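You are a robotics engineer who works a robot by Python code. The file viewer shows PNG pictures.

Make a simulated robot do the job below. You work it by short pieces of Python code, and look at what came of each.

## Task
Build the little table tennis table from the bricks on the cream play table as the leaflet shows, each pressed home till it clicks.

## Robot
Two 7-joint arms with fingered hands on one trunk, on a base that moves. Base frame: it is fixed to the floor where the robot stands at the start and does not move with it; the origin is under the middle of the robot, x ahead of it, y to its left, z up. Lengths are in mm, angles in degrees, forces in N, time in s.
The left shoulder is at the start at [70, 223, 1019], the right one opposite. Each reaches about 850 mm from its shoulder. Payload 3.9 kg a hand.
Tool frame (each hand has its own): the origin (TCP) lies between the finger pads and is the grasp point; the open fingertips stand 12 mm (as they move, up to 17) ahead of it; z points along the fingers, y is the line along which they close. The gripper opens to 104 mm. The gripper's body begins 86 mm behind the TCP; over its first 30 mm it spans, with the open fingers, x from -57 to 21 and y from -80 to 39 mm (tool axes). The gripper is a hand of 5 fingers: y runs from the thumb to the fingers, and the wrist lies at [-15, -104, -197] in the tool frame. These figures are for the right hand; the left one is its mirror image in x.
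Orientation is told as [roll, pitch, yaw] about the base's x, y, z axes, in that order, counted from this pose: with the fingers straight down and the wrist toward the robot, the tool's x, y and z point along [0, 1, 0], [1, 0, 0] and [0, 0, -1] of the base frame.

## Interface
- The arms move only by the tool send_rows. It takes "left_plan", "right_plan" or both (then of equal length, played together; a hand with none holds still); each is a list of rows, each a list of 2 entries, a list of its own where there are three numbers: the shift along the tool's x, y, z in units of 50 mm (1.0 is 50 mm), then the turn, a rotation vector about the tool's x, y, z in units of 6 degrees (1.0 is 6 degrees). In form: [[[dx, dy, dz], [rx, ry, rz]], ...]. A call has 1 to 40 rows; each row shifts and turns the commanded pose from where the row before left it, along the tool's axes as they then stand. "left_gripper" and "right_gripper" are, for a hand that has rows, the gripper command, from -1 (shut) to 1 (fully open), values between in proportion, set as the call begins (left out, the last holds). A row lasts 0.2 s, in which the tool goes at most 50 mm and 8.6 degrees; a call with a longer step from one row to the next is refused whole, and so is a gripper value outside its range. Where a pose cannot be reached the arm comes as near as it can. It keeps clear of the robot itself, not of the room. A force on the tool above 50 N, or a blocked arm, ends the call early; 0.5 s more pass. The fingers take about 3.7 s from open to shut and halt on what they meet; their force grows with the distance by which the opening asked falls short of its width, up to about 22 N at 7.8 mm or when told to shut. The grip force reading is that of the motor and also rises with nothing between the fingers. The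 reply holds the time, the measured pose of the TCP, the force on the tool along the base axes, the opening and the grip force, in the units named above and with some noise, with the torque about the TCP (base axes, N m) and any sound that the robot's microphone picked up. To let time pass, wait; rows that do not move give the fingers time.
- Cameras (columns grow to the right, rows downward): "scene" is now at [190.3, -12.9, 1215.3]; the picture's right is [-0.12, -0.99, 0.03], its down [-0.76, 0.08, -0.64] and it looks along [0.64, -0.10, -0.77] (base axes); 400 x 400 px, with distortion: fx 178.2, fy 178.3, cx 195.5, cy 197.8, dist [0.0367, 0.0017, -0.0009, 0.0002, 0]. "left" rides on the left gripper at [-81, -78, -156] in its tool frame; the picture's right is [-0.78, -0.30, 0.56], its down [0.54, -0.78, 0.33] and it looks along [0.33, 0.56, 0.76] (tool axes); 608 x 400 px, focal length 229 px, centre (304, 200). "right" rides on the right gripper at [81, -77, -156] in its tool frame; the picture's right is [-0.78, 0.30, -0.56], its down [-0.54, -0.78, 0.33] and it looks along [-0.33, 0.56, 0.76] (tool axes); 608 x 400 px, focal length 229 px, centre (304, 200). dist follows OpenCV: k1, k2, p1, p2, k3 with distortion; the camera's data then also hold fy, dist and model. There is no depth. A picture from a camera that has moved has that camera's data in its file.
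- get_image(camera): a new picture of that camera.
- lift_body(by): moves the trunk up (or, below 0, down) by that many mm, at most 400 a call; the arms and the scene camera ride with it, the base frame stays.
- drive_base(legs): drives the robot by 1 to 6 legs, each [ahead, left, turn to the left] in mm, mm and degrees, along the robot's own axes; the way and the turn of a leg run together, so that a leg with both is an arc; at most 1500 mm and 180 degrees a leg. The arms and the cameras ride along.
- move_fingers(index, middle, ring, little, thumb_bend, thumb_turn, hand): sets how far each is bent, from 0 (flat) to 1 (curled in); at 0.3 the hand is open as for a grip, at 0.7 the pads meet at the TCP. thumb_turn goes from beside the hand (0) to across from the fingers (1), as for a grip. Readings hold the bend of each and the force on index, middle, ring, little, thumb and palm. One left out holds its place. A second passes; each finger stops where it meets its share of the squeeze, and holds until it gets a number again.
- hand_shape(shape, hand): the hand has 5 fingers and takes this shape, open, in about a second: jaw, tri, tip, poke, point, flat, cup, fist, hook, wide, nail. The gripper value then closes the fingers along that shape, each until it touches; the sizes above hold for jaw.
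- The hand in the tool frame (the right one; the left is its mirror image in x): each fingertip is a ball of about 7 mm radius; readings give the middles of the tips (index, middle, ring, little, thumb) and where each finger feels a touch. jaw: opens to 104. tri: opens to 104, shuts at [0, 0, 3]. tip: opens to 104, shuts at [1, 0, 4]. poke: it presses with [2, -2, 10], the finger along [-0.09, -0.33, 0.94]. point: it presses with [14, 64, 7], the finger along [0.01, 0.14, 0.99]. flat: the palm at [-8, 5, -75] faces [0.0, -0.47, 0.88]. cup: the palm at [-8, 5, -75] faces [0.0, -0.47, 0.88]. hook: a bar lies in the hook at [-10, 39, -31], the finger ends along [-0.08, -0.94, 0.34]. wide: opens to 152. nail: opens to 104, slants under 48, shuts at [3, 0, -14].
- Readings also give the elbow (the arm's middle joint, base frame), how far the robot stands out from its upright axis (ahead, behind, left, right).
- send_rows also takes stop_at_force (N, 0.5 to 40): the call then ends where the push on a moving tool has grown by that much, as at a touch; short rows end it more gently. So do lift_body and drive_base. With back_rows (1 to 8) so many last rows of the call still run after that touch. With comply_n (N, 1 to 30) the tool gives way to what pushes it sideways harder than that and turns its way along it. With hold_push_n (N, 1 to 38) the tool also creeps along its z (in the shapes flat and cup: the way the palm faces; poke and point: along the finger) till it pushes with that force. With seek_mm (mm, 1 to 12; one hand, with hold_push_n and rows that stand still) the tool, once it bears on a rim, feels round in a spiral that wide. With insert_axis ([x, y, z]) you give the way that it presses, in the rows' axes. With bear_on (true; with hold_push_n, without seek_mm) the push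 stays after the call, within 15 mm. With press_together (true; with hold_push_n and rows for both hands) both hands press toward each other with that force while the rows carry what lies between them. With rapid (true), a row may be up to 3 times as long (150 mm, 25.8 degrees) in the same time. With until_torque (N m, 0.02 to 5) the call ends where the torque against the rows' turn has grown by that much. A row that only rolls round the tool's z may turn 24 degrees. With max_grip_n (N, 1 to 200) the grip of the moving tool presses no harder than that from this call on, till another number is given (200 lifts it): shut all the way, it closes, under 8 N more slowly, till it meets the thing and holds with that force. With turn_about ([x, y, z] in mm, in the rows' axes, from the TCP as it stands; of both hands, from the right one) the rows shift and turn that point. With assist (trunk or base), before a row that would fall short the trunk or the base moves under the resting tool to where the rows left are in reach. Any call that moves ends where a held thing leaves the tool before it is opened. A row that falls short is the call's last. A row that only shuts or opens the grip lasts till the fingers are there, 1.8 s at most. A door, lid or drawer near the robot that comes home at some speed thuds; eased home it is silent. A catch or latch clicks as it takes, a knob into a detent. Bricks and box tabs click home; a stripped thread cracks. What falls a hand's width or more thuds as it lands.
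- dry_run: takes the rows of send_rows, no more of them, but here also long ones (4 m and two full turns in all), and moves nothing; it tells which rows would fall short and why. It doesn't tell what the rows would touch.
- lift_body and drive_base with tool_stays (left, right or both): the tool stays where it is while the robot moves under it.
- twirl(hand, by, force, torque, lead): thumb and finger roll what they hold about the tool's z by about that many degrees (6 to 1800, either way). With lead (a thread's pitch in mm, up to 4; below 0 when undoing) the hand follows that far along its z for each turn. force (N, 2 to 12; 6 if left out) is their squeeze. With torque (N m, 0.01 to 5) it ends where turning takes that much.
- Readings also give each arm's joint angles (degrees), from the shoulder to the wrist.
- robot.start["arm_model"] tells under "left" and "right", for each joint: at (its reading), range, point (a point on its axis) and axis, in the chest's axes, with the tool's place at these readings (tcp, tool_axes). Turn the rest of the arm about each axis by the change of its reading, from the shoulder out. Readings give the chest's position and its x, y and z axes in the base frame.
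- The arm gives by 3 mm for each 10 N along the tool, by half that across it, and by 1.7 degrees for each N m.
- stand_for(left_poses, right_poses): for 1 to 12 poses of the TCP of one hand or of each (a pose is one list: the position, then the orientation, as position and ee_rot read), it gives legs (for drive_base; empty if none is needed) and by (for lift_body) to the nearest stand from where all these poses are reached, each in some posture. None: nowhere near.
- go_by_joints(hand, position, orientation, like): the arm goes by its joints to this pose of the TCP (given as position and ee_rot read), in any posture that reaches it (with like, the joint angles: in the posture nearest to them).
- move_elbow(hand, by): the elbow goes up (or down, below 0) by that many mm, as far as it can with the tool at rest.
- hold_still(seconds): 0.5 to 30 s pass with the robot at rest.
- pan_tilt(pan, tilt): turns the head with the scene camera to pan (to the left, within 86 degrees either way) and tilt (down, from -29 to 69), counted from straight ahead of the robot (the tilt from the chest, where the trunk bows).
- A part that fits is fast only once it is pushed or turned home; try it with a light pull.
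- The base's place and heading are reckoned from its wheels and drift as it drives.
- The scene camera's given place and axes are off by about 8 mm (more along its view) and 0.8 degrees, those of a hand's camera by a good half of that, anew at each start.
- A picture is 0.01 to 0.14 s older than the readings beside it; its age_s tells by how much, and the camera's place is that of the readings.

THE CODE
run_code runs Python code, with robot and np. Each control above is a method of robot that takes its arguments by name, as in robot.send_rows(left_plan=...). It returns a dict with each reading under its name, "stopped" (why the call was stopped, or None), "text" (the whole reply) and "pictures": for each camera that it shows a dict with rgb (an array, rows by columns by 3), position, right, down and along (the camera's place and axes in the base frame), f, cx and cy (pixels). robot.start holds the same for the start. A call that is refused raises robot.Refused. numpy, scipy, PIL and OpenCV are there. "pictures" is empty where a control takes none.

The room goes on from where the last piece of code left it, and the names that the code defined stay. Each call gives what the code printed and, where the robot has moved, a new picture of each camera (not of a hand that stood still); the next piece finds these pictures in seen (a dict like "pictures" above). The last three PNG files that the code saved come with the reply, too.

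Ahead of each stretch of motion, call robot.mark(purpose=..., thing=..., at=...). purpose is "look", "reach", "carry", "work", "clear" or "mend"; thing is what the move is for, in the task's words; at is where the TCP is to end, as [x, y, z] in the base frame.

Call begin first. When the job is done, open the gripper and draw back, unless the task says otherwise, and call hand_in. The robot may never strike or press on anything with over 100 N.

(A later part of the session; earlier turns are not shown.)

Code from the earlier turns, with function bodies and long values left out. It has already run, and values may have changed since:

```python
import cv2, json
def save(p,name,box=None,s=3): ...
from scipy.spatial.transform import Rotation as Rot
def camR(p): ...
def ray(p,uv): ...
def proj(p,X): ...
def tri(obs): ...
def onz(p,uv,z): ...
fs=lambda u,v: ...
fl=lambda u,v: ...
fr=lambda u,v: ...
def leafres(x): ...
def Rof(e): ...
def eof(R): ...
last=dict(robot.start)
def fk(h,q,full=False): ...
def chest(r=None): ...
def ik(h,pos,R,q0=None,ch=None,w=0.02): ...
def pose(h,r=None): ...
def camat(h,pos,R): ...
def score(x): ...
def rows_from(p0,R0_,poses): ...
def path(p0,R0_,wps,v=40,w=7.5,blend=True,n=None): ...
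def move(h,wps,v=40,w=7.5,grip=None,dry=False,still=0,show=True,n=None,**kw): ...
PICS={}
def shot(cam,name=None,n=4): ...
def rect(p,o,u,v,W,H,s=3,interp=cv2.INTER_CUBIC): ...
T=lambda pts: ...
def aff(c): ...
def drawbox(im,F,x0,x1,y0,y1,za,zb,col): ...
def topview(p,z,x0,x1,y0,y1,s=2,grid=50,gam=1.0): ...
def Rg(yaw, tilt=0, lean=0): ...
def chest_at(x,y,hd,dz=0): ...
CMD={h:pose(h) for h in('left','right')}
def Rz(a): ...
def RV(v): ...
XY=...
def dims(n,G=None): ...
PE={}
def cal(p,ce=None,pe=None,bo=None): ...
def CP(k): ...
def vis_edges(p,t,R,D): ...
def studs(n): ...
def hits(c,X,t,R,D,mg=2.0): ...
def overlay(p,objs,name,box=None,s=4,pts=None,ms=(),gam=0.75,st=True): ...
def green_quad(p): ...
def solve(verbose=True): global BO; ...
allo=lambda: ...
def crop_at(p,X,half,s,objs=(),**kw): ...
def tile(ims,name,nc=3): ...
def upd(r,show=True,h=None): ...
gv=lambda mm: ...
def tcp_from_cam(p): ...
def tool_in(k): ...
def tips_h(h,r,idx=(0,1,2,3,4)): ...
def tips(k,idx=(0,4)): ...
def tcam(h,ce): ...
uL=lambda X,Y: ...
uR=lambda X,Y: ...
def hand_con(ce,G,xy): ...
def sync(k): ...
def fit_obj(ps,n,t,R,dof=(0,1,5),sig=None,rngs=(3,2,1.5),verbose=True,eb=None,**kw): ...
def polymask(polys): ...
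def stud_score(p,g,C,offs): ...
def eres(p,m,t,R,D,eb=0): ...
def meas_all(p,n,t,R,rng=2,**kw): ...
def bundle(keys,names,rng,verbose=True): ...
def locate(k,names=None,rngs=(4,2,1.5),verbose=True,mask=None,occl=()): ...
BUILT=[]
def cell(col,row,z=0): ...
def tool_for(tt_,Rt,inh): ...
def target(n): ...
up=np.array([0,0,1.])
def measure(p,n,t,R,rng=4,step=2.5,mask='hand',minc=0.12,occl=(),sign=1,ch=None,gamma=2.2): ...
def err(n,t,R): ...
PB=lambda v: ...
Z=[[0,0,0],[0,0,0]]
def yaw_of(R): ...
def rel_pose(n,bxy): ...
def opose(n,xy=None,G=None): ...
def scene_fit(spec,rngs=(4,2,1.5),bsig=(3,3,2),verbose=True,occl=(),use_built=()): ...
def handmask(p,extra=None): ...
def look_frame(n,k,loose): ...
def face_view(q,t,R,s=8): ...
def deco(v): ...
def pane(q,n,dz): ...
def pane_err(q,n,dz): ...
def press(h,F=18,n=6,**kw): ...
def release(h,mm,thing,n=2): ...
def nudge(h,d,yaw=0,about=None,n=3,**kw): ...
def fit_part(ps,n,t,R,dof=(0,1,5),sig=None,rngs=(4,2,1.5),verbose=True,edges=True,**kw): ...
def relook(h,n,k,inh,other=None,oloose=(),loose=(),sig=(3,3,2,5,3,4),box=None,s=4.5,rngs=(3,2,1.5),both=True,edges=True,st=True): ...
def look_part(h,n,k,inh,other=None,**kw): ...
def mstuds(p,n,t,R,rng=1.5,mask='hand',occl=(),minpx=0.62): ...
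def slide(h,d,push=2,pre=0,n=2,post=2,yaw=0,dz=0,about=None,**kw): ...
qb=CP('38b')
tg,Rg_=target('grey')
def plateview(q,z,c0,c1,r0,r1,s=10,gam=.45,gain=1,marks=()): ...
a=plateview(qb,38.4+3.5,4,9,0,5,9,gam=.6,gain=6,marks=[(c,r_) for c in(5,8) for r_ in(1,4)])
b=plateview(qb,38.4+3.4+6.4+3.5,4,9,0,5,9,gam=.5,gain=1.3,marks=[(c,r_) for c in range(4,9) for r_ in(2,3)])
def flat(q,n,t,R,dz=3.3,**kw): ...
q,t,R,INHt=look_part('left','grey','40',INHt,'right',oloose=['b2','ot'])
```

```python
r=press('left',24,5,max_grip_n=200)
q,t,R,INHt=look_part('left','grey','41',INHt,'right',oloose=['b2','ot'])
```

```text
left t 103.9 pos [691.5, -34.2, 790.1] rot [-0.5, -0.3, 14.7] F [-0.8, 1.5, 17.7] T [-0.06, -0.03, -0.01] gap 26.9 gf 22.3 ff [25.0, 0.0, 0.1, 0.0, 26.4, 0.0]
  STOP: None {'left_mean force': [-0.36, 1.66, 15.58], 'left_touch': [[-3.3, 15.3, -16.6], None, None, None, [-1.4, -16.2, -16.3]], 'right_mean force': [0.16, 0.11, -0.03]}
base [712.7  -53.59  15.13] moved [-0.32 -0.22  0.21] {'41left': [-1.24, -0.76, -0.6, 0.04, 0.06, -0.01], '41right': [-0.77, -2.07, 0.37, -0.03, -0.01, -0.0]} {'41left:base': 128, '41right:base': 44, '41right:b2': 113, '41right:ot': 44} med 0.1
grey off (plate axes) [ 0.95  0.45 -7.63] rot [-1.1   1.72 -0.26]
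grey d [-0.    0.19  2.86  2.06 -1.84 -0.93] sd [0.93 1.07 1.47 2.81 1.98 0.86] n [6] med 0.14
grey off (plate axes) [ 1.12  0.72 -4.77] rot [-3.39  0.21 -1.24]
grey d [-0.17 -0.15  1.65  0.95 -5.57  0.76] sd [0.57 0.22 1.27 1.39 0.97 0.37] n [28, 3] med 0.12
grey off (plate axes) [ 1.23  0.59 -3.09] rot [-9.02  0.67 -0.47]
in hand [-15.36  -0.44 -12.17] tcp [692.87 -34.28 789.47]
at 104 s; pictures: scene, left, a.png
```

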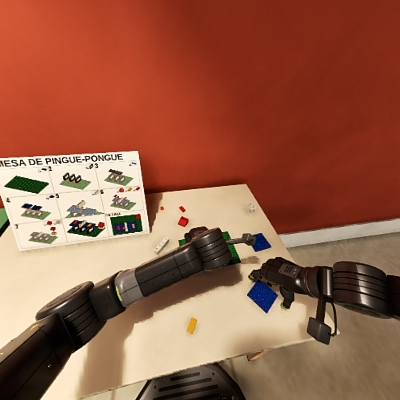

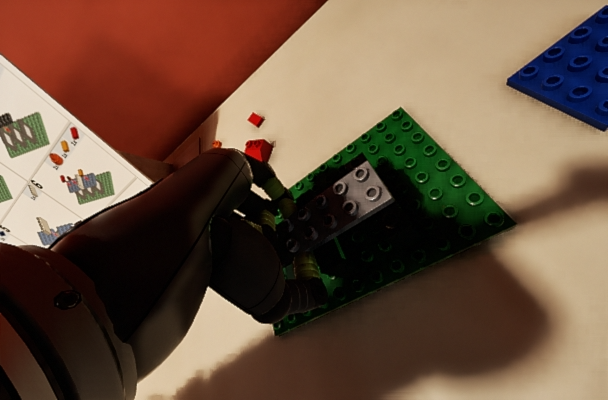

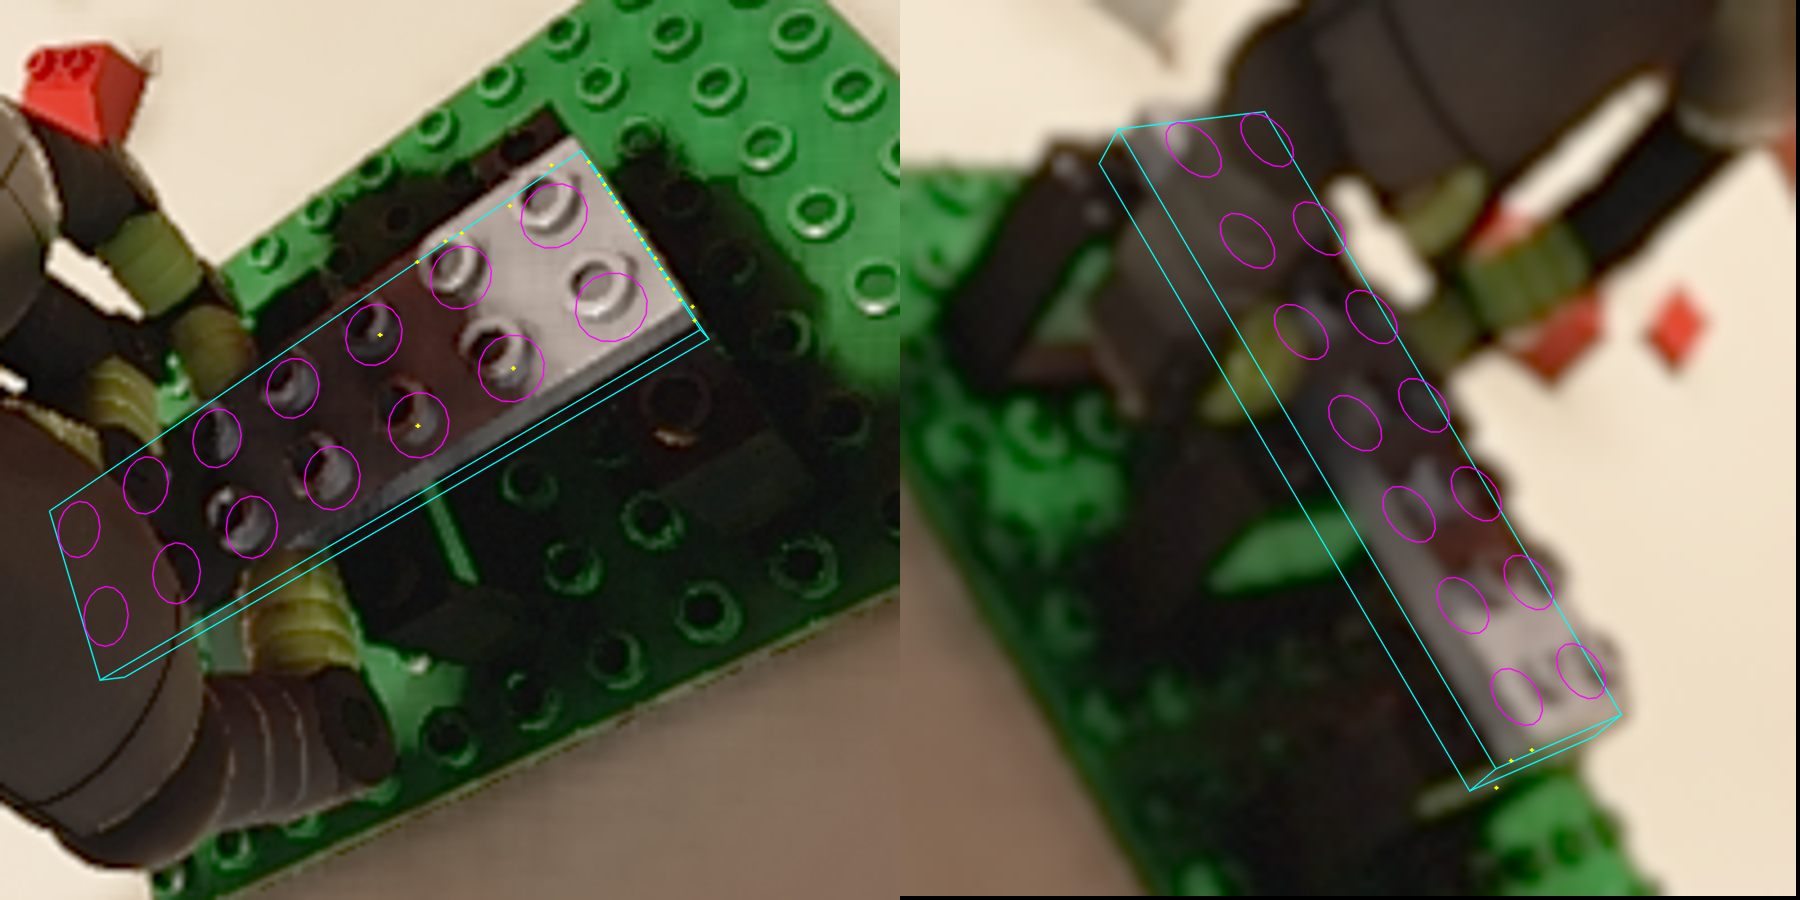

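```python
sync(q);release('left',46,'grey 2x7 plate');print(last['left_fingertips'])
p0,R0_=CMD['left'];pp=cell(6.5,2.5,44.8);Rt=Rg(5);g1=pp-Rt@[-2,-2,10]
assert last['left_finger_gap']>40
robot.mark(purpose='work',thing='grey 2x7 plate',at=g1.tolist())
move('left',[(p0+34*up,R0_),(g1+22*up,Rt)],v=20)
upd(robot.hand_shape(shape='poke',hand='left'),h='left');print(last['left_fingertips'])
def look_built(h,n,k,other=None,oloose=(),dz=1.5,box=None,fit=True,sig=(2,2,3,3,3,2)):
    shot(h,k+h,16);p=PICS[k+h];p['mask']=handmask(p);spec={k+h:['base']+[b for b in('b1','b2') if b in BUILT and b!=n]}
    tt,RR=tool_in(cal(p));oc=[(*target(n),dims(n)+[4,4,4]),(tt+RR@[0,-10,10],RR@np.diag([1,-1,-1]),np.array([30,110,150.]))]
    if other:
        shot(other,k+other,16);PICS[k+other]['mask']=handmask(PICS[k+other]);spec[k+other]=['base']+list(oloose)
    qs=scene_fit(spec,rngs=(6,3,2,1.5),occl=oc);q=qs[0];t,R=target(n);ms=()
    if fit:t,R,ms=fit_part(qs,n,t+dz*up,R,dof=range(6),sig=sig,rngs=(3,2,1.5),sign=0);err(n,t,R)
    ims=[crop_at(q,t,100,4.5,objs=[(n,*target(n))],gam=.5,ms=ms[:1],pts=tips(q))]
    if other:ims.append(crop_at(qs[1],t,56,8,objs=[(n,*target(n))],gam=.5,ms=ms[1:],pts=tips(q)))
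    tile(ims,'a.png');return q,t,R
q,t,R=look_built('left','grey','42','right',['b2','ot'])
```

```text
sync left [ 1.37 -0.08 -0.63] [-0.08 -0.09 -0.13]
left t 105.0 pos [693.2, -32.1, 790.6] rot [0.1, 0.2, 14.8] F [0.2, 0.5, 2.0] T [0.0, 0.02, 0.03] gap 46.4 gf 0.0 ff [0.0, 1.5, 0.1, 0.0, 0.0, 0.0]
  STOP: None {'left_mean force': [-0.36, -0.37, 1.99], 'left_touch': [None, [12.1, 10.3, -25.9], None, None, None], 'right_mean force': [0.04, 0.03, 0.09]}
[[-1.8, 29.8, -14.4], [9.0, -2.9, -54.4], [24.6, -7.2, -60.9], [37.2, -7.8, -66.9], [-0.2, -30.5, -14.9]]
left t 106.6 pos [700.6, -69.9, 841.9] rot [0.7, 0.5, 5.1] F [0.7, -0.5, -0.9] T [-0.02, 0.01, -0.04] gap 46.1 gf 0.2 ff [0.0, 0.0, 0.0, 0.0, 0.1, 0.1]
left t 108.2 pos [701.1, -69.4, 841.9] rot [0.6, 0.5, 5.1] F [-1.0, 0.5, -0.7] T [-0.02, 0.03, -0.01] gap 0.2 gf 0.1 ff [0.1, 0.0, 0.0, 0.0, 0.0, 0.0]
[[-2.2, 2.9, 4.1], [9.1, -2.9, -41.1], [24.9, -7.1, -52.2], [38.0, -9.2, -55.9], [-10.7, 1.3, -38.6]]
base [713.   -53.89  15.02] moved [ 0.31 -0.3  -0.11] {'42left': [-0.69, -0.11, 0.14, -0.09, 0.02, 0.07], '42right': [-0.95, -1.04, -0.91, 0.01, 0.07, 0.08]} {'42left:base': 100, '42right:base': 38, '42right:b2': 113, '42right:ot': 45} med 0.11
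grey d [-0.39  0.25  0.42 -2.09  0.11 -0.26] sd [0.16 0.17 0.18 0.2  0.54 0.25] n [21, 31] med 0.11
grey off (plate axes) [-0.35  0.23  1.92] rot [ 0.65  1.99 -0.26]
at 108 s; pictures: scene, left, a.png
```

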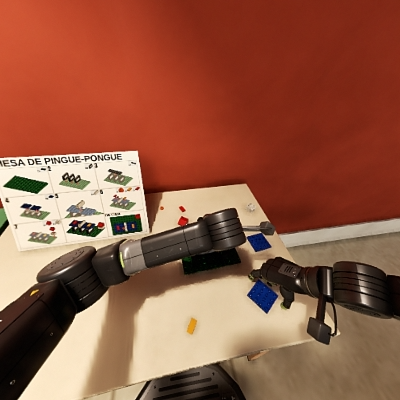

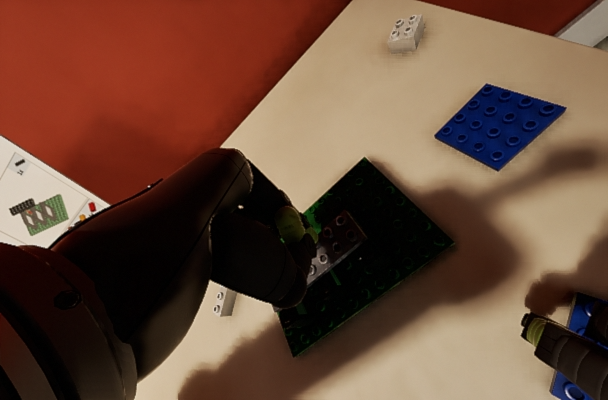

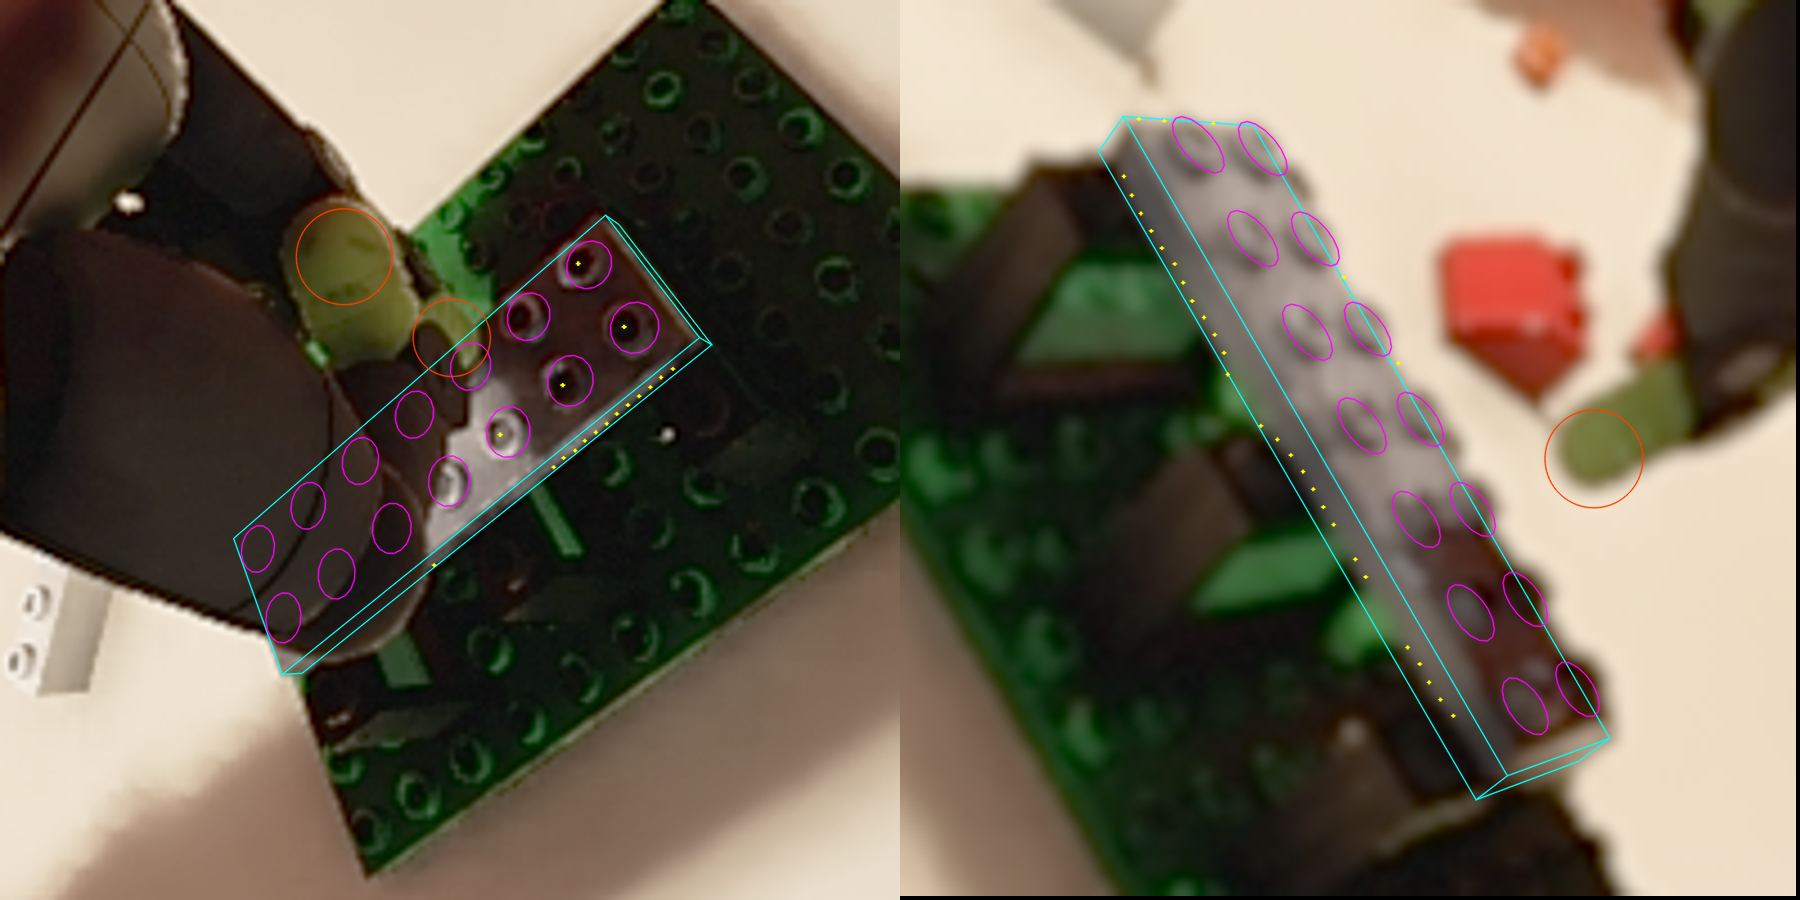

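```python
sync(q);pp=cell(6.5,2.5,44.8);g1=pp-Rt@[-2.2,2.9,10.5]
move('left',[(g1+6*up,Rt)],v=12)
r=press('left',24,8,insert_axis=[0,0,1])
q,t,R=look_built('left','grey','43','right',['b2','ot'],dz=.5)
```

```text
sync left [-1.67  0.08 -2.28] [ 0.32  0.45 -0.02]
left t 109.2 pos [699.9, -70.5, 828.1] rot [0.2, 0.0, 5.0] F [-1.2, 0.4, -0.1] T [-0.03, -0.02, 0.02] gap 0.2 gf 0.0 ff [0.1, 0.0, 0.0, 0.0, 0.1, 0.1]
left t 111.3 pos [702.7, -71.2, 821.6] rot [-0.3, -1.0, 5.2] F [2.2, 3.1, 25.3] T [-0.07, -0.08, 0.0] gap 0.2 gf 0.0 ff [25.5, 0.1, 0.0, 0.0, 0.0, 0.1]
  STOP: None {'left_mean force': [1.97, 1.97, 17.45], 'left_touch': [[-5.1, 1.1, 9.6], None, None, None, None], 'right_mean force': [0.13, -0.09, -0.13], 'heard': 'click'}
base [713.16 -53.65  14.91] moved [ 0.16  0.24 -0.11] {'43left': [-2.17, -0.75, -0.42, -0.12, 0.04, 0.12], '43right': [-0.35, -1.23, -0.45, -0.01, -0.05, 0.13]} {'43left:base': 122, '43right:base': 37, '43right:b2': 115, '43right:ot': 44} med 0.12
grey d [-0.34 -0.09  0.04 -0.2   0.14 -0.27] sd [0.16 0.18 0.19 0.21 0.54 0.27] n [17, 35] med 0.12
grey off (plate axes) [-0.36 -0.01  0.54] rot [ 0.18  0.16 -0.27]
at 111 s; pictures: scene, left, a.png
```

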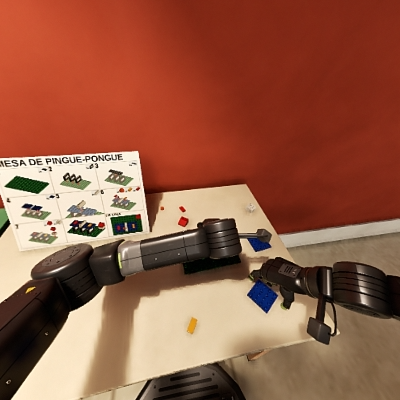

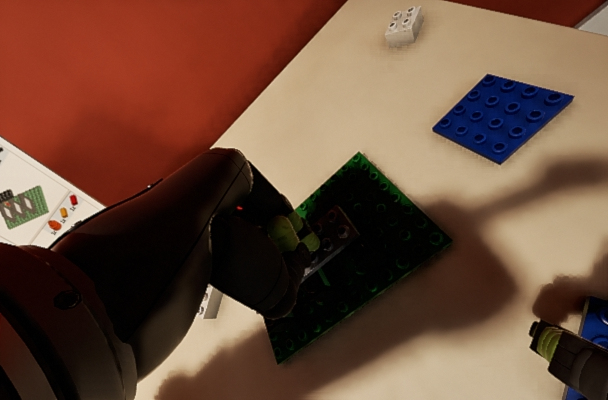

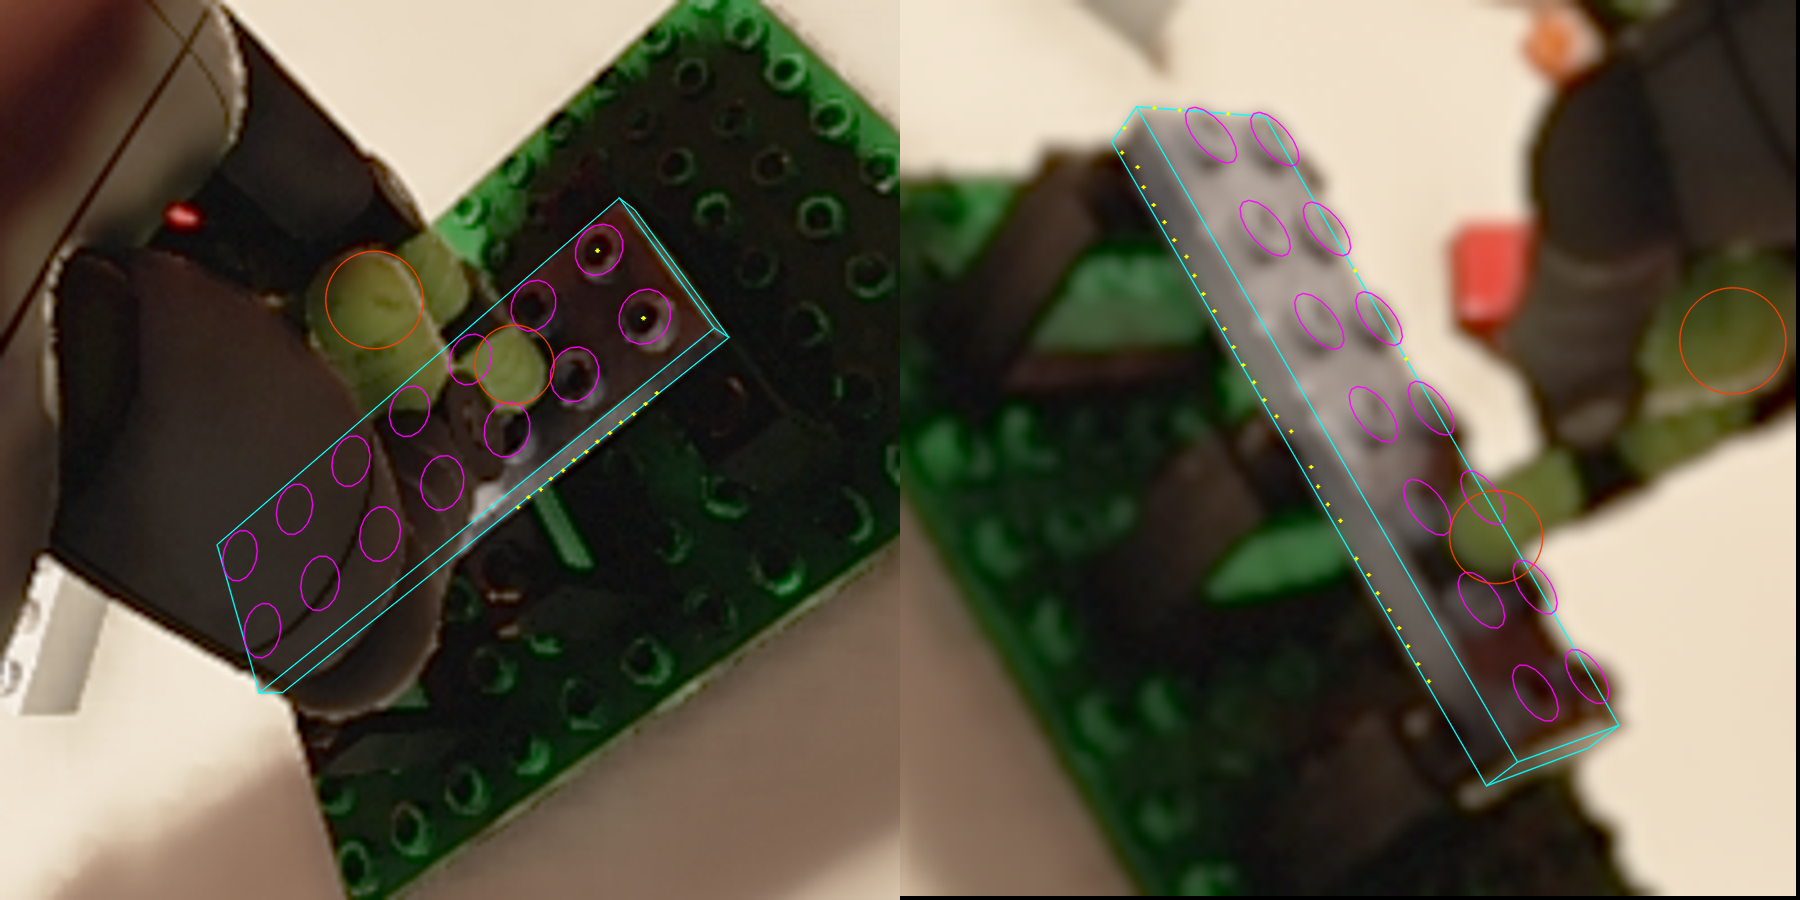

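```python
BUILT.append('grey');sync(q);p0,R0_=CMD['left'];CMD['left']=(p0-12*up,R0_)
LP=(np.array([640,205,880.]),Rg(-42));print(proj(camat('left',*LP),[cell(0,0),cell(11,0),cell(11,7),cell(0,7),cell(9,1,55),cell(9,4,55)]))
robot.mark(purpose='clear',thing='grey 2x7 plate',at=LP[0].tolist())
move('left',[(p0+30*up,R0_),LP],v=35)
robot.mark(purpose='reach',thing='blue 4x4 plate',at=[XY['b2'][0],XY['b2'][1],765])
upd(robot.hand_shape(shape='nail',hand='right'),h='right');print(last['right_fingertips'],last['right_bend'])
p0,R0_=CMD['right']=tool_in(CP('43right'))
t,R=opose('b2');Rt=Rg(XY['b2'][2])
move('right',[(t+22*up,Rt)],n=3,still=2,grip=gv(72));print(last['right_fingertips'],last['right_bend'])
for c in('right','left','scene'): shot(c,'44'+c,12)
PICS['44right']['mask']=handmask(PICS['44right']);q=locate('44right',['b2','ot','base']);tt,RR=tool_in(q);print(RR.T@(t-tt))
overlay(q,[('b2',t,R)],'a.png',(190,140,390,340),5,pts=tips(q),gam=.5)
```

```text
sync left [-0.29  0.33 -1.55] [-0.33 -0.15 -0.09]
[[411.42 122.24]
 [416.65  23.07]
 [348.04  52.73]
 [334.42 137.95]
 [394.8    8.31]
 [360.25  25.3 ]]
left t 114.4 pos [639.4, 205.6, 884.7] rot [-0.2, 1.5, -42.2] F [-0.2, -1.0, 0.4] T [-0.02, 0.01, 0.02] gap 0.2 gf 0.0 ff [0.0, 0.1, 0.1, 0.1, 0.0, 0.0]
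right t 115.3 pos [579.7, -210.9, 798.6] rot [-0.1, 0.3, 46.4] F [0.8, -0.8, -0.1] T [-0.01, 0.04, -0.02] gap 92.5 gf 0.0 ff [0.0, 0.1, 0.1, 0.0, 0.0, 0.1]
[[0.7, 58.7, 2.3], [-8.8, -4.0, -46.9], [-24.5, -6.8, -54.2], [-35.8, -9.1, -60.6], [-0.4, -58.4, 2.3]] [0.31, 0.93, 0.95, 0.96, 0.33, 0.97]
right t 116.7 pos [584.7, -207.8, 783.7] rot [0.0, 0.3, 46.4] F [-0.1, -0.7, 0.0] T [-0.03, 0.0, -0.01] gap 72.0 gf 0.1 ff [0.0, 0.1, 0.1, 0.0, 0.0, 0.0]
  STOP: None {'left_mean force': [-0.16, 0.17, -0.1], 'right_mean force': [-0.14, -0.06, -0.17]}
[[-0.7, 42.9, 4.5], [-8.8, -4.0, -46.9], [-24.5, -6.8, -54.2], [-35.9, -8.2, -61.7], [0.0, -43.1, 3.2]] [0.42, 0.93, 0.95, 0.96, 0.41, 1.0]
44right pe [-0.86 -2.28  0.08 -0.14  0.36  0.04] {'b2': 84, 'ot': 49, 'base': 43} med 0.17
[ 0.39 -1.49 21.79]
at 117 s; pictures: scene, right, left, a.png
```

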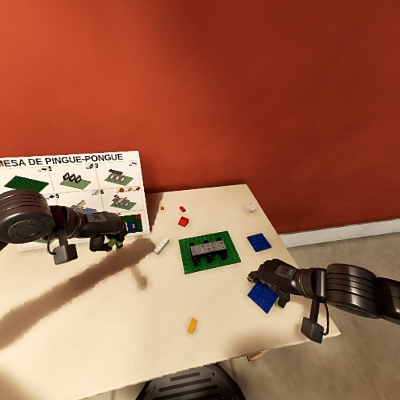

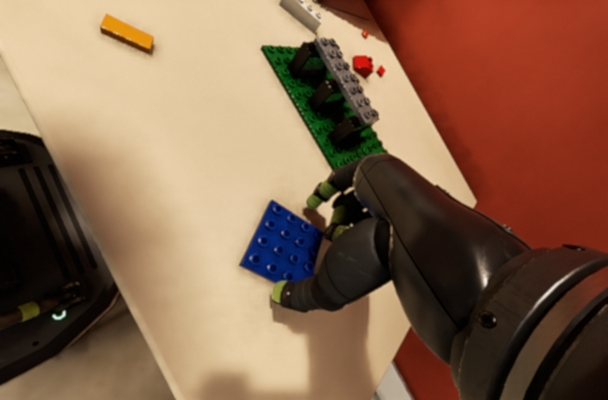

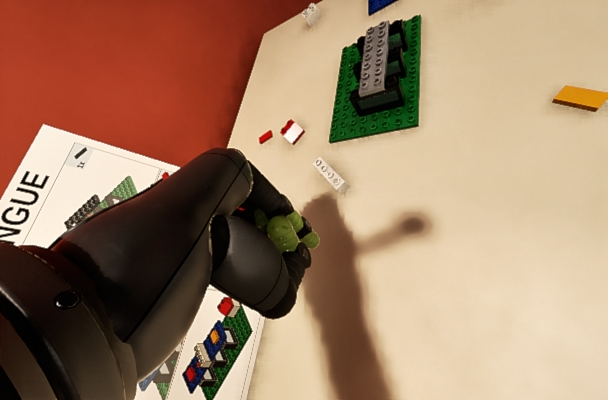

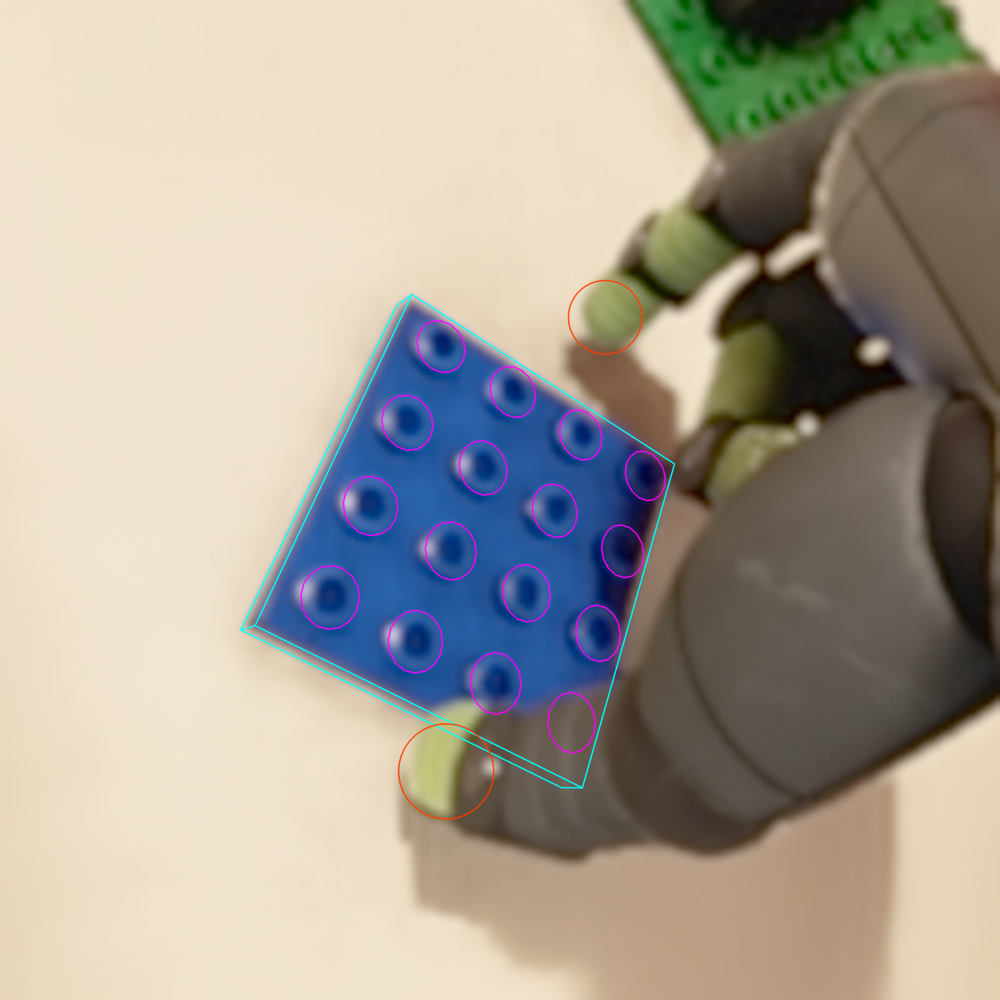

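```python
sync(q);o=RR.T@(t-tt)
r=upd(robot.send_rows(right_plan=[[[(o[0]+.3)/100,(o[1]-0.6)/100,3.5/50],[-0.4/6,0,0]]]*2+[Z]*4,hold_push_n=6),h='right');CMD['right']=pose('right');print(last['right_fingertips'])
shot('right','45right',12);PICS['45right']['mask']=handmask(PICS['45right']);q=locate('45right',['b2']);tt,RR=tool_in(q);print(RR.T@(t-tt))
overlay(q,[('b2',t,R)],'a.png',(190,140,390,340),4,pts=tips(q),gam=.5)
```

```text
sync right [ 1.49  0.97 -0.22] [-0.41  0.48 -0.22]
right t 118.1 pos [581.9, -206.4, 771.2] rot [-0.1, -0.3, 46.9] F [-0.2, 0.4, 6.4] T [-0.12, 0.15, 0.0] gap 72.0 gf 0.1 ff [1.1, 0.1, 0.0, 0.0, 4.9, 0.0]
  STOP: None {'left_mean force': [-0.11, -0.11, -0.02], 'right_mean force': [0.36, 0.36, 6.03], 'right_touch': [[3.8, 46.1, 11.2], None, None, None, [3.6, -50.4, 10.5]]}
[[-0.7, 42.9, 4.5], [-8.8, -4.0, -46.9], [-24.5, -6.8, -54.2], [-35.9, -8.2, -61.7], [0.3, -44.8, 2.7]]
45right pe [-0.47 -1.75  1.02 -0.06  0.    0.05] {'b2': 73} med 0.11
[-0.23 -0.51 10.13]
at 118 s; pictures: scene, right, a.png
```

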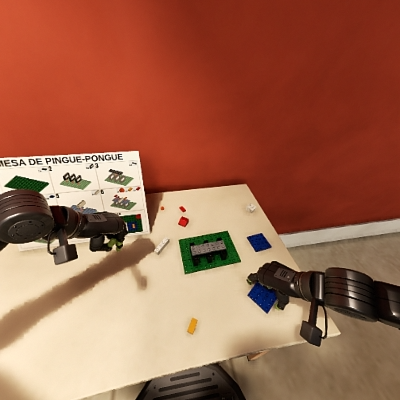

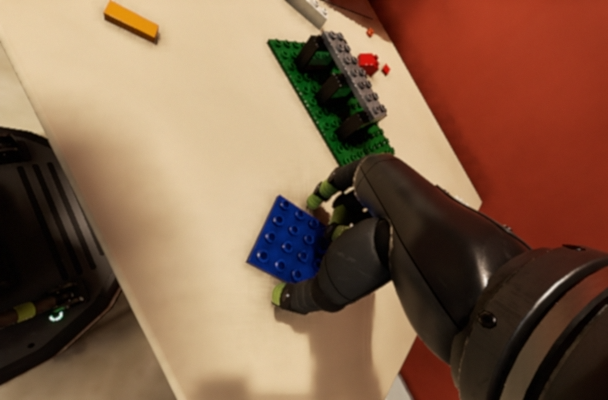

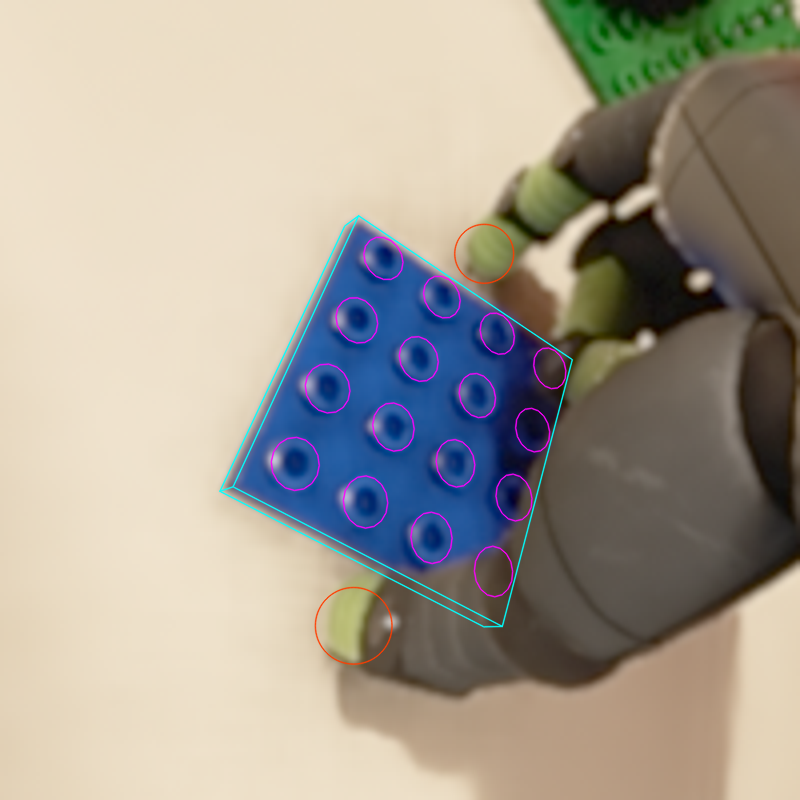

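```python
r=press('right',4,6,right_gripper=-1,max_grip_n=8);print(last['right_fingertips'])
shot('right','46right',12);PICS['46right']['mask']=handmask(PICS['46right']);PE['46right']=PE['45right'];q=CP('46right');tt,RR=tool_in(q)
t,R,ms=fit_part([q],'b2',*opose('b2'));INH=(RR.T@(t-tt),RR.T@R);print(INH[0])
sync(q);p0,R0_=CMD['right']
robot.mark(purpose='carry',thing='blue 4x4 plate',at=tool_for(*target('b2'),INH)[0].tolist())
r=move('right',[(p0+12*up,R0_)],v=6);print(last['right_fingertips'])
shot('right','47right',12);shot('scene','47scene',12);PICS['47right']['mask']=handmask(PICS['47right']);q=locate('47right',['base','ot']);tt,RR=tool_in(q)
t,R,ms=fit_part([q],'b2',tt+RR@INH[0],RR@INH[1],dof=range(6),sig=[4,4,2,5,5,4]);print(RR.T@(t-tt),t,Rot.from_matrix(Rz(-yaw_of(R))@R).as_rotvec()*57.3)
overlay(q,[('b2',t,R)],'a.png',(190,140,390,340),4,pts=tips(q),gam=.5)
```

```text
right t 122.3 pos [582.0, -207.2, 762.6] rot [0.1, -0.6, 46.8] F [1.4, -1.4, 5.4] T [0.07, -0.01, 0.02] gap 0.0 gf 2.6 ff [8.2, 0.0, 0.0, 0.1, 0.0, 0.0]
  STOP: None {'left_mean force': [0.2, 0.29, 0.14], 'right_mean force': [0.39, -0.26, 1.51], 'right_touch': [[6.2, 3.5, -9.1], None, None, None, None]}
[[4.0, 3.1, -15.5], [-8.9, -4.1, -52.5], [-25.1, -5.8, -61.5], [-36.9, -7.4, -65.8], [2.4, -7.6, -14.6]]
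b2 d [ 0.99  0.23 -0.17] sd [0.05 0.05 0.11] n [67] med 0.07
[-0.19 -0.08  2.63]
sync right [-2.13 -0.96  0.11] [-0.12 -0.06  0.23]
right t 123.2 pos [582.0, -208.6, 773.7] rot [0.1, -0.7, 46.8] F [0.0, 0.0, 0.8] T [0.02, -0.01, 0.0] gap 0.0 gf 2.9 ff [0.0, 0.1, 0.0, 0.1, 0.2, 0.0]
[[4.5, 3.1, -13.3], [-8.9, -4.1, -52.5], [-25.1, -5.8, -61.5], [-36.9, -7.4, -65.8], [2.5, -9.4, -15.7]]
47right pe [-1.02  0.51 -2.25  0.15  0.1   0.02] {'base': 43, 'ot': 51} med 0.12
b2 d [-3.34  0.54 -2.9   0.09  0.19 -0.02] sd [0.72 0.18 1.82 1.68 0.54 0.33] n [60] med 0.07
[ 2.63 -2.    5.52] [ 576.45 -206.07  764.24] [ 0.34 -0.03  0.  ]
at 123 s; pictures: scene, right, a.png
```

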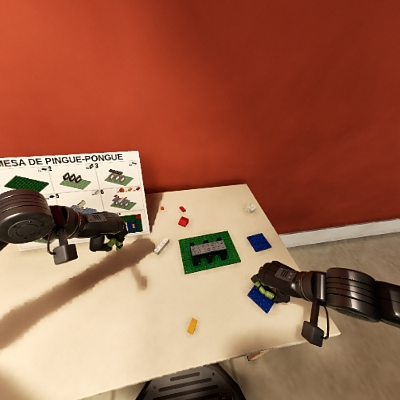

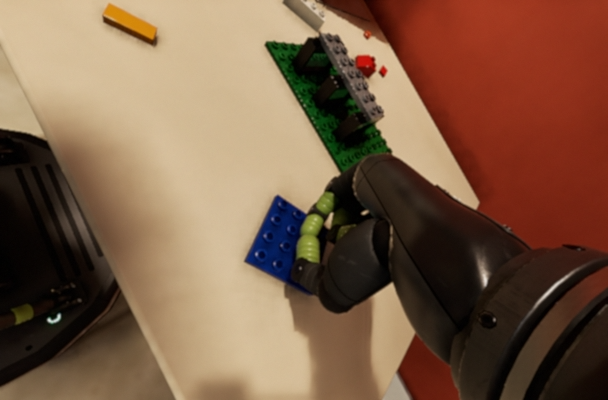

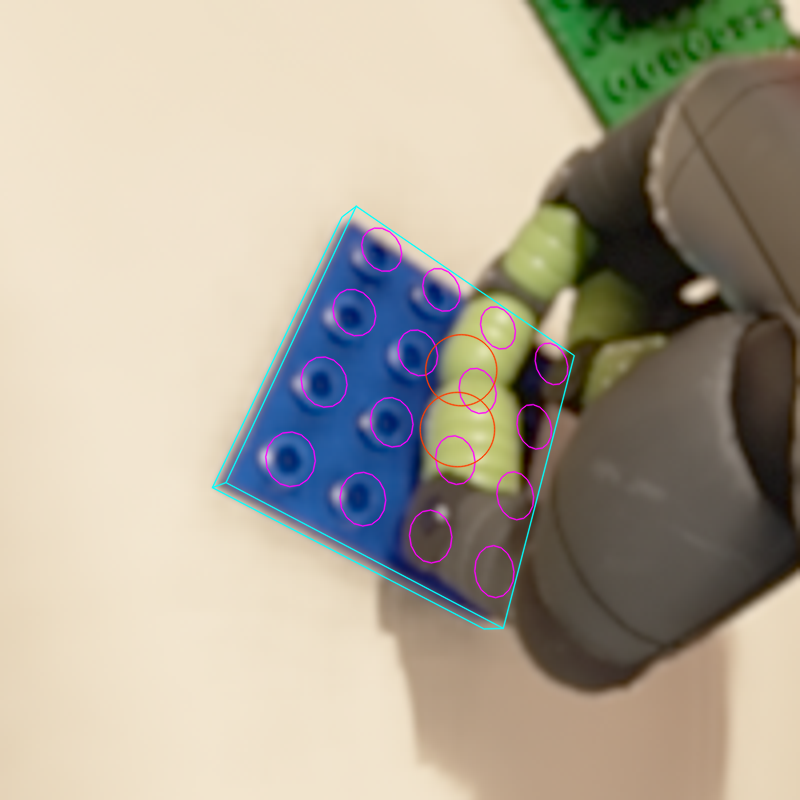

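```python
t,R,ms=fit_part([q],'b2',*opose('b2'));XY['b2']=np.array([t[0],t[1],yaw_of(R)])
sync(q);p0,R0_=CMD['right'];Rt=Rg(XY['b2'][2]);g1=t-Rt@[-.3,0.3,0]
robot.mark(purpose='mend',thing='blue 4x4 plate',at=(g1+10*up).tolist())
move('right',[(g1+30*up,Rt)],v=20)
upd(robot.hand_shape(shape='tip',hand='right'),h='right')
move('right',[(g1+17*up,Rt)],n=3,still=2,grip=gv(73))
shot('right','48right',12);PICS['48right']['mask']=handmask(PICS['48right']);q=locate('48right',['b2']);tt,RR=tool_in(q);o=RR.T@(t-tt);print(o,eof(RR))
r=upd(robot.send_rows(right_plan=[[[(o[0]+.3)/50,(o[1]-0.3)/50,0],[0,0,0]]]+[Z]*4,hold_push_n=6),h='right');CMD['right']=pose('right');print(last['right_fingertips'])
shot('right','49right',12);PICS['49right']['mask']=handmask(PICS['49right']);q=locate('49right',['b2']);tt,RR=tool_in(q);print(RR.T@(t-tt))
```

```text
b2 d [-0.9  2.5 -0.2] sd [0.05 0.05 0.11] n [75] med 0.09
sync right [-0.17  1.7  -4.94] [ 0.16  0.04 -0.05]
right t 124.3 pos [580.4, -207.6, 793.9] rot [0.0, 0.0, 46.1] F [0.2, 0.6, -0.3] T [0.01, -0.01, 0.0] gap 0.0 gf 3.1 ff [0.1, 0.0, 0.0, 0.1, 0.1, 0.0]
right t 125.2 pos [580.4, -207.6, 793.7] rot [0.0, 0.0, 46.1] F [0.2, 0.1, 0.0] T [-0.02, -0.02, 0.0] gap 100.7 gf 0.1 ff [0.1, 0.1, 0.0, 0.0, 0.1, 0.0]
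right t 126.8 pos [579.9, -207.6, 781.0] rot [0.0, 0.0, 46.1] F [-1.2, 0.8, 0.1] T [0.0, -0.01, 0.01] gap 73.4 gf 0.0 ff [0.0, 0.0, 0.0, 0.1, 0.1, 0.0]
  STOP: None {'left_mean force': [0.11, -0.03, -0.1], 'right_mean force': [-0.02, 0.08, 0.09]}
48right pe [-1.33  0.89 -0.99  0.07  0.09 -0.01] {'b2': 80} med 0.11
[-1.17  1.43 20.14] [ 0.16  0.19 46.16]
right t 128.2 pos [580.9, -207.1, 771.8] rot [0.0, -0.1, 46.1] F [0.7, 1.2, 2.2] T [0.06, -0.04, 0.01] gap 74.2 gf 0.0 ff [1.6, 0.0, 0.1, 0.0, 0.4, 0.1]
  STOP: None {'left_mean force': [0.12, -0.18, -0.11], 'right_mean force': [0.13, 0.13, 0.61], 'right_touch': [[2.4, 47.7, 10.9], None, None, None, [3.9, -49.3, 10.6]]}
[[0.8, 42.9, 3.8], [-9.2, -4.3, -46.7], [-25.3, -7.2, -55.1], [-36.5, -7.8, -61.0], [-1.2, -43.8, 2.8]]
49right pe [-1.32  0.79  0.46  0.07  0.03  0.01] {'b2': 73} med 0.08
[-0.65 -0.11 10.05]
at 128 s; pictures: scene, right
```

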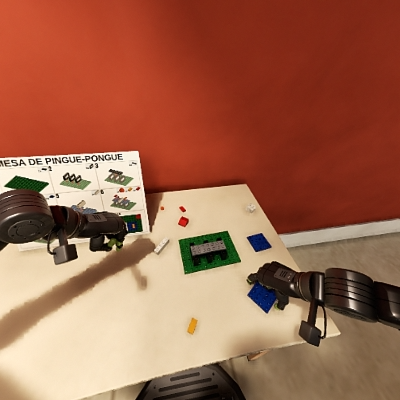

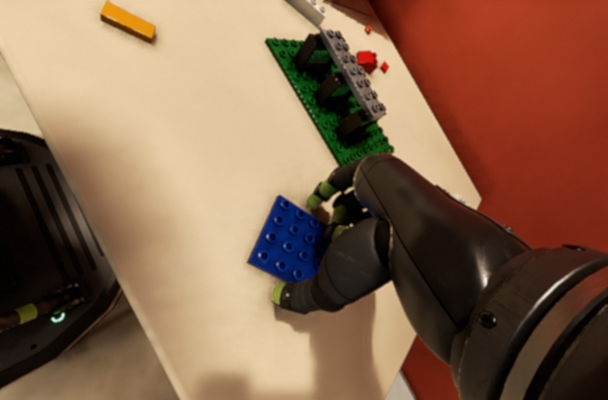

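```python
r=press('right',5,2)
r=press('right',5,5,right_gripper=-1,max_grip_n=8);print(last['right_fingertips'])
shot('right','50right',12);PICS['50right']['mask']=handmask(PICS['50right']);PE['50right']=PE['49right'];q=CP('50right');tt,RR=tool_in(q)
t,R,ms=fit_part([q],'b2',*opose('b2'));INH=(RR.T@(t-tt),RR.T@R);print(INH[0])
overlay(q,[('b2',t,R)],'a.png',(190,140,390,340),4,pts=tips(q),gam=.5)
```

```text
right t 128.8 pos [581.0, -207.0, 771.7] rot [0.0, -0.1, 46.1] F [-0.4, 0.2, 5.2] T [0.1, -0.06, 0.0] gap 74.6 gf 0.0 ff [3.0, 0.0, 0.1, 0.0, 1.1, 0.0]
  STOP: None {'left_mean force': [-0.12, -0.37, 0.18], 'right_mean force': [-0.21, -0.21, 4.54], 'right_touch': [[3.4, 48.0, 11.3], None, None, None, [3.9, -50.0, 11.0]]}
right t 131.2 pos [581.8, -206.4, 771.6] rot [-0.1, -0.1, 46.1] F [1.8, -0.4, 6.3] T [0.01, -0.03, 0.03] gap 58.5 gf 4.6 ff [7.1, 0.0, 0.0, 0.0, 5.3, 0.0]
  STOP: None {'left_mean force': [0.19, 0.1, 0.29], 'right_mean force': [0.62, -0.12, 5.96], 'right_touch': [[2.1, 33.1, 7.1], None, None, None, [1.0, -34.2, 6.6]]}
[[0.5, 36.1, 3.8], [-8.9, -3.7, -53.9], [-25.1, -6.2, -61.5], [-35.6, -6.5, -66.6], [0.4, -38.3, 3.4]]
b2 d [1.59 3.18 0.27] sd [0.06 0.06 0.13] n [63] med 0.1
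[-0.56  1.81 11.11]
at 131 s; pictures: scene, right, a.png
```

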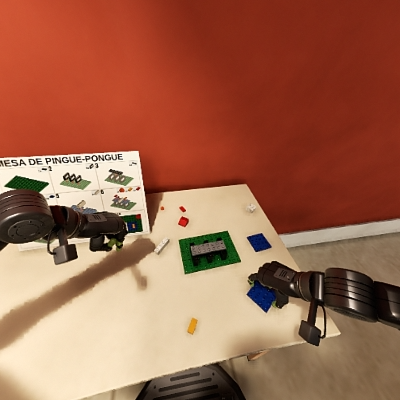

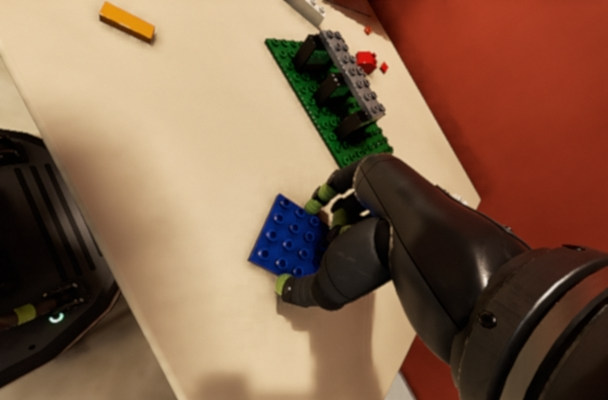

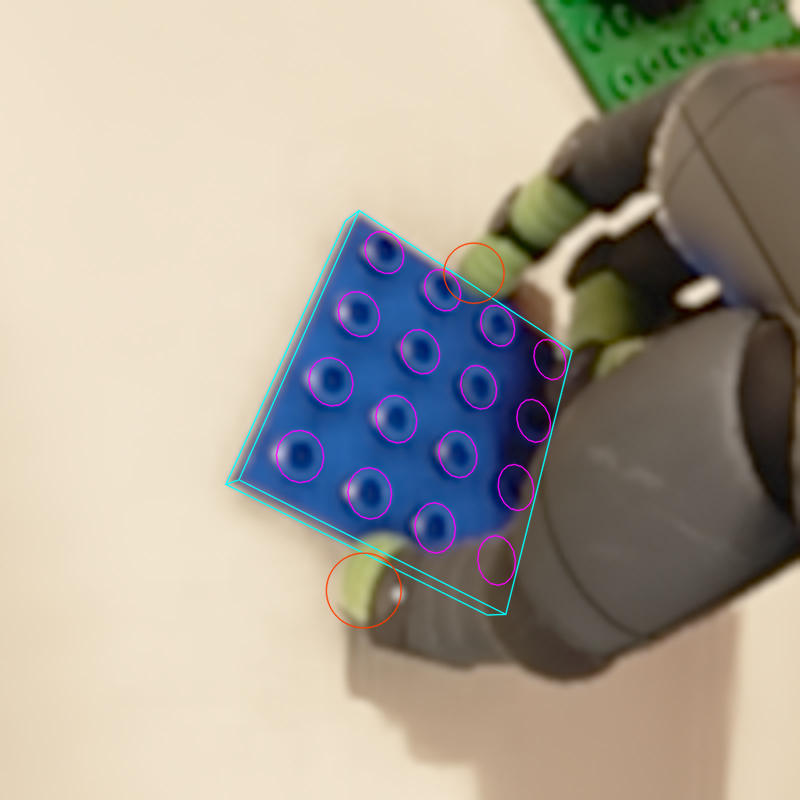

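```python
sync(q);p0,R0_=CMD['right'];INH=(INH[0]-[0,0,1.0],INH[1])
robot.mark(purpose='carry',thing='blue 4x4 plate',at=tool_for(*target('b2'),INH)[0].tolist())
r=move('right',[(p0+12*up,R0_)],v=6);print(last['right_fingertips'])
shot('right','51right',12);PICS['51right']['mask']=handmask(PICS['51right']);PE['51right']=PE['49right'];q=CP('51right');tt,RR=tool_in(q)
t,R,ms=fit_part([q],'b2',tt+RR@INH[0],RR@INH[1],dof=range(6),sig=[4,4,2,5,5,4]);print(RR.T@(t-tt),t,Rot.from_matrix(Rz(-yaw_of(R))@R).as_rotvec()*57.3)
overlay(q,[('b2',t,R)],'a.png',(190,140,390,340),4,pts=tips(q),gam=.5)
```

```text
sync right [-3.79  2.59 -0.41] [0.08 0.08 0.18]
right t 132.4 pos [580.9, -208.8, 782.9] rot [0.0, -0.1, 46.1] F [-0.2, 0.3, 0.5] T [0.0, 0.0, 0.03] gap 34.9 gf 0.0 ff [0.1, 0.0, 0.1, 0.1, 1.1, 0.0]
  STOP: stopped in row 3 (right hand): the held thing left the tool; the commanded pose is now the measured one {'right_touch': [None, None, None, None, [-4.1, -27.1, 10.8]], 'stopped in row 3 (right hand)': 'the held thing left the tool; the commanded pose is now the measured one'}
[[0.8, 23.4, 3.5], [-9.8, -3.9, -49.5], [-24.7, -6.1, -56.7], [-35.9, -7.9, -64.5], [-0.6, -24.0, 2.3]]
b2 d [-0.35  1.76 -0.91 -6.03  0.35 -2.49] sd [1.02 0.4  1.86 1.42 1.17 0.33] n [30] med 0.05
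[ 0.69  2.57 11.  ] [ 578.99 -203.63  770.78] [-3.93  4.51  0.15]
at 133 s; pictures: scene, right, a.png
```

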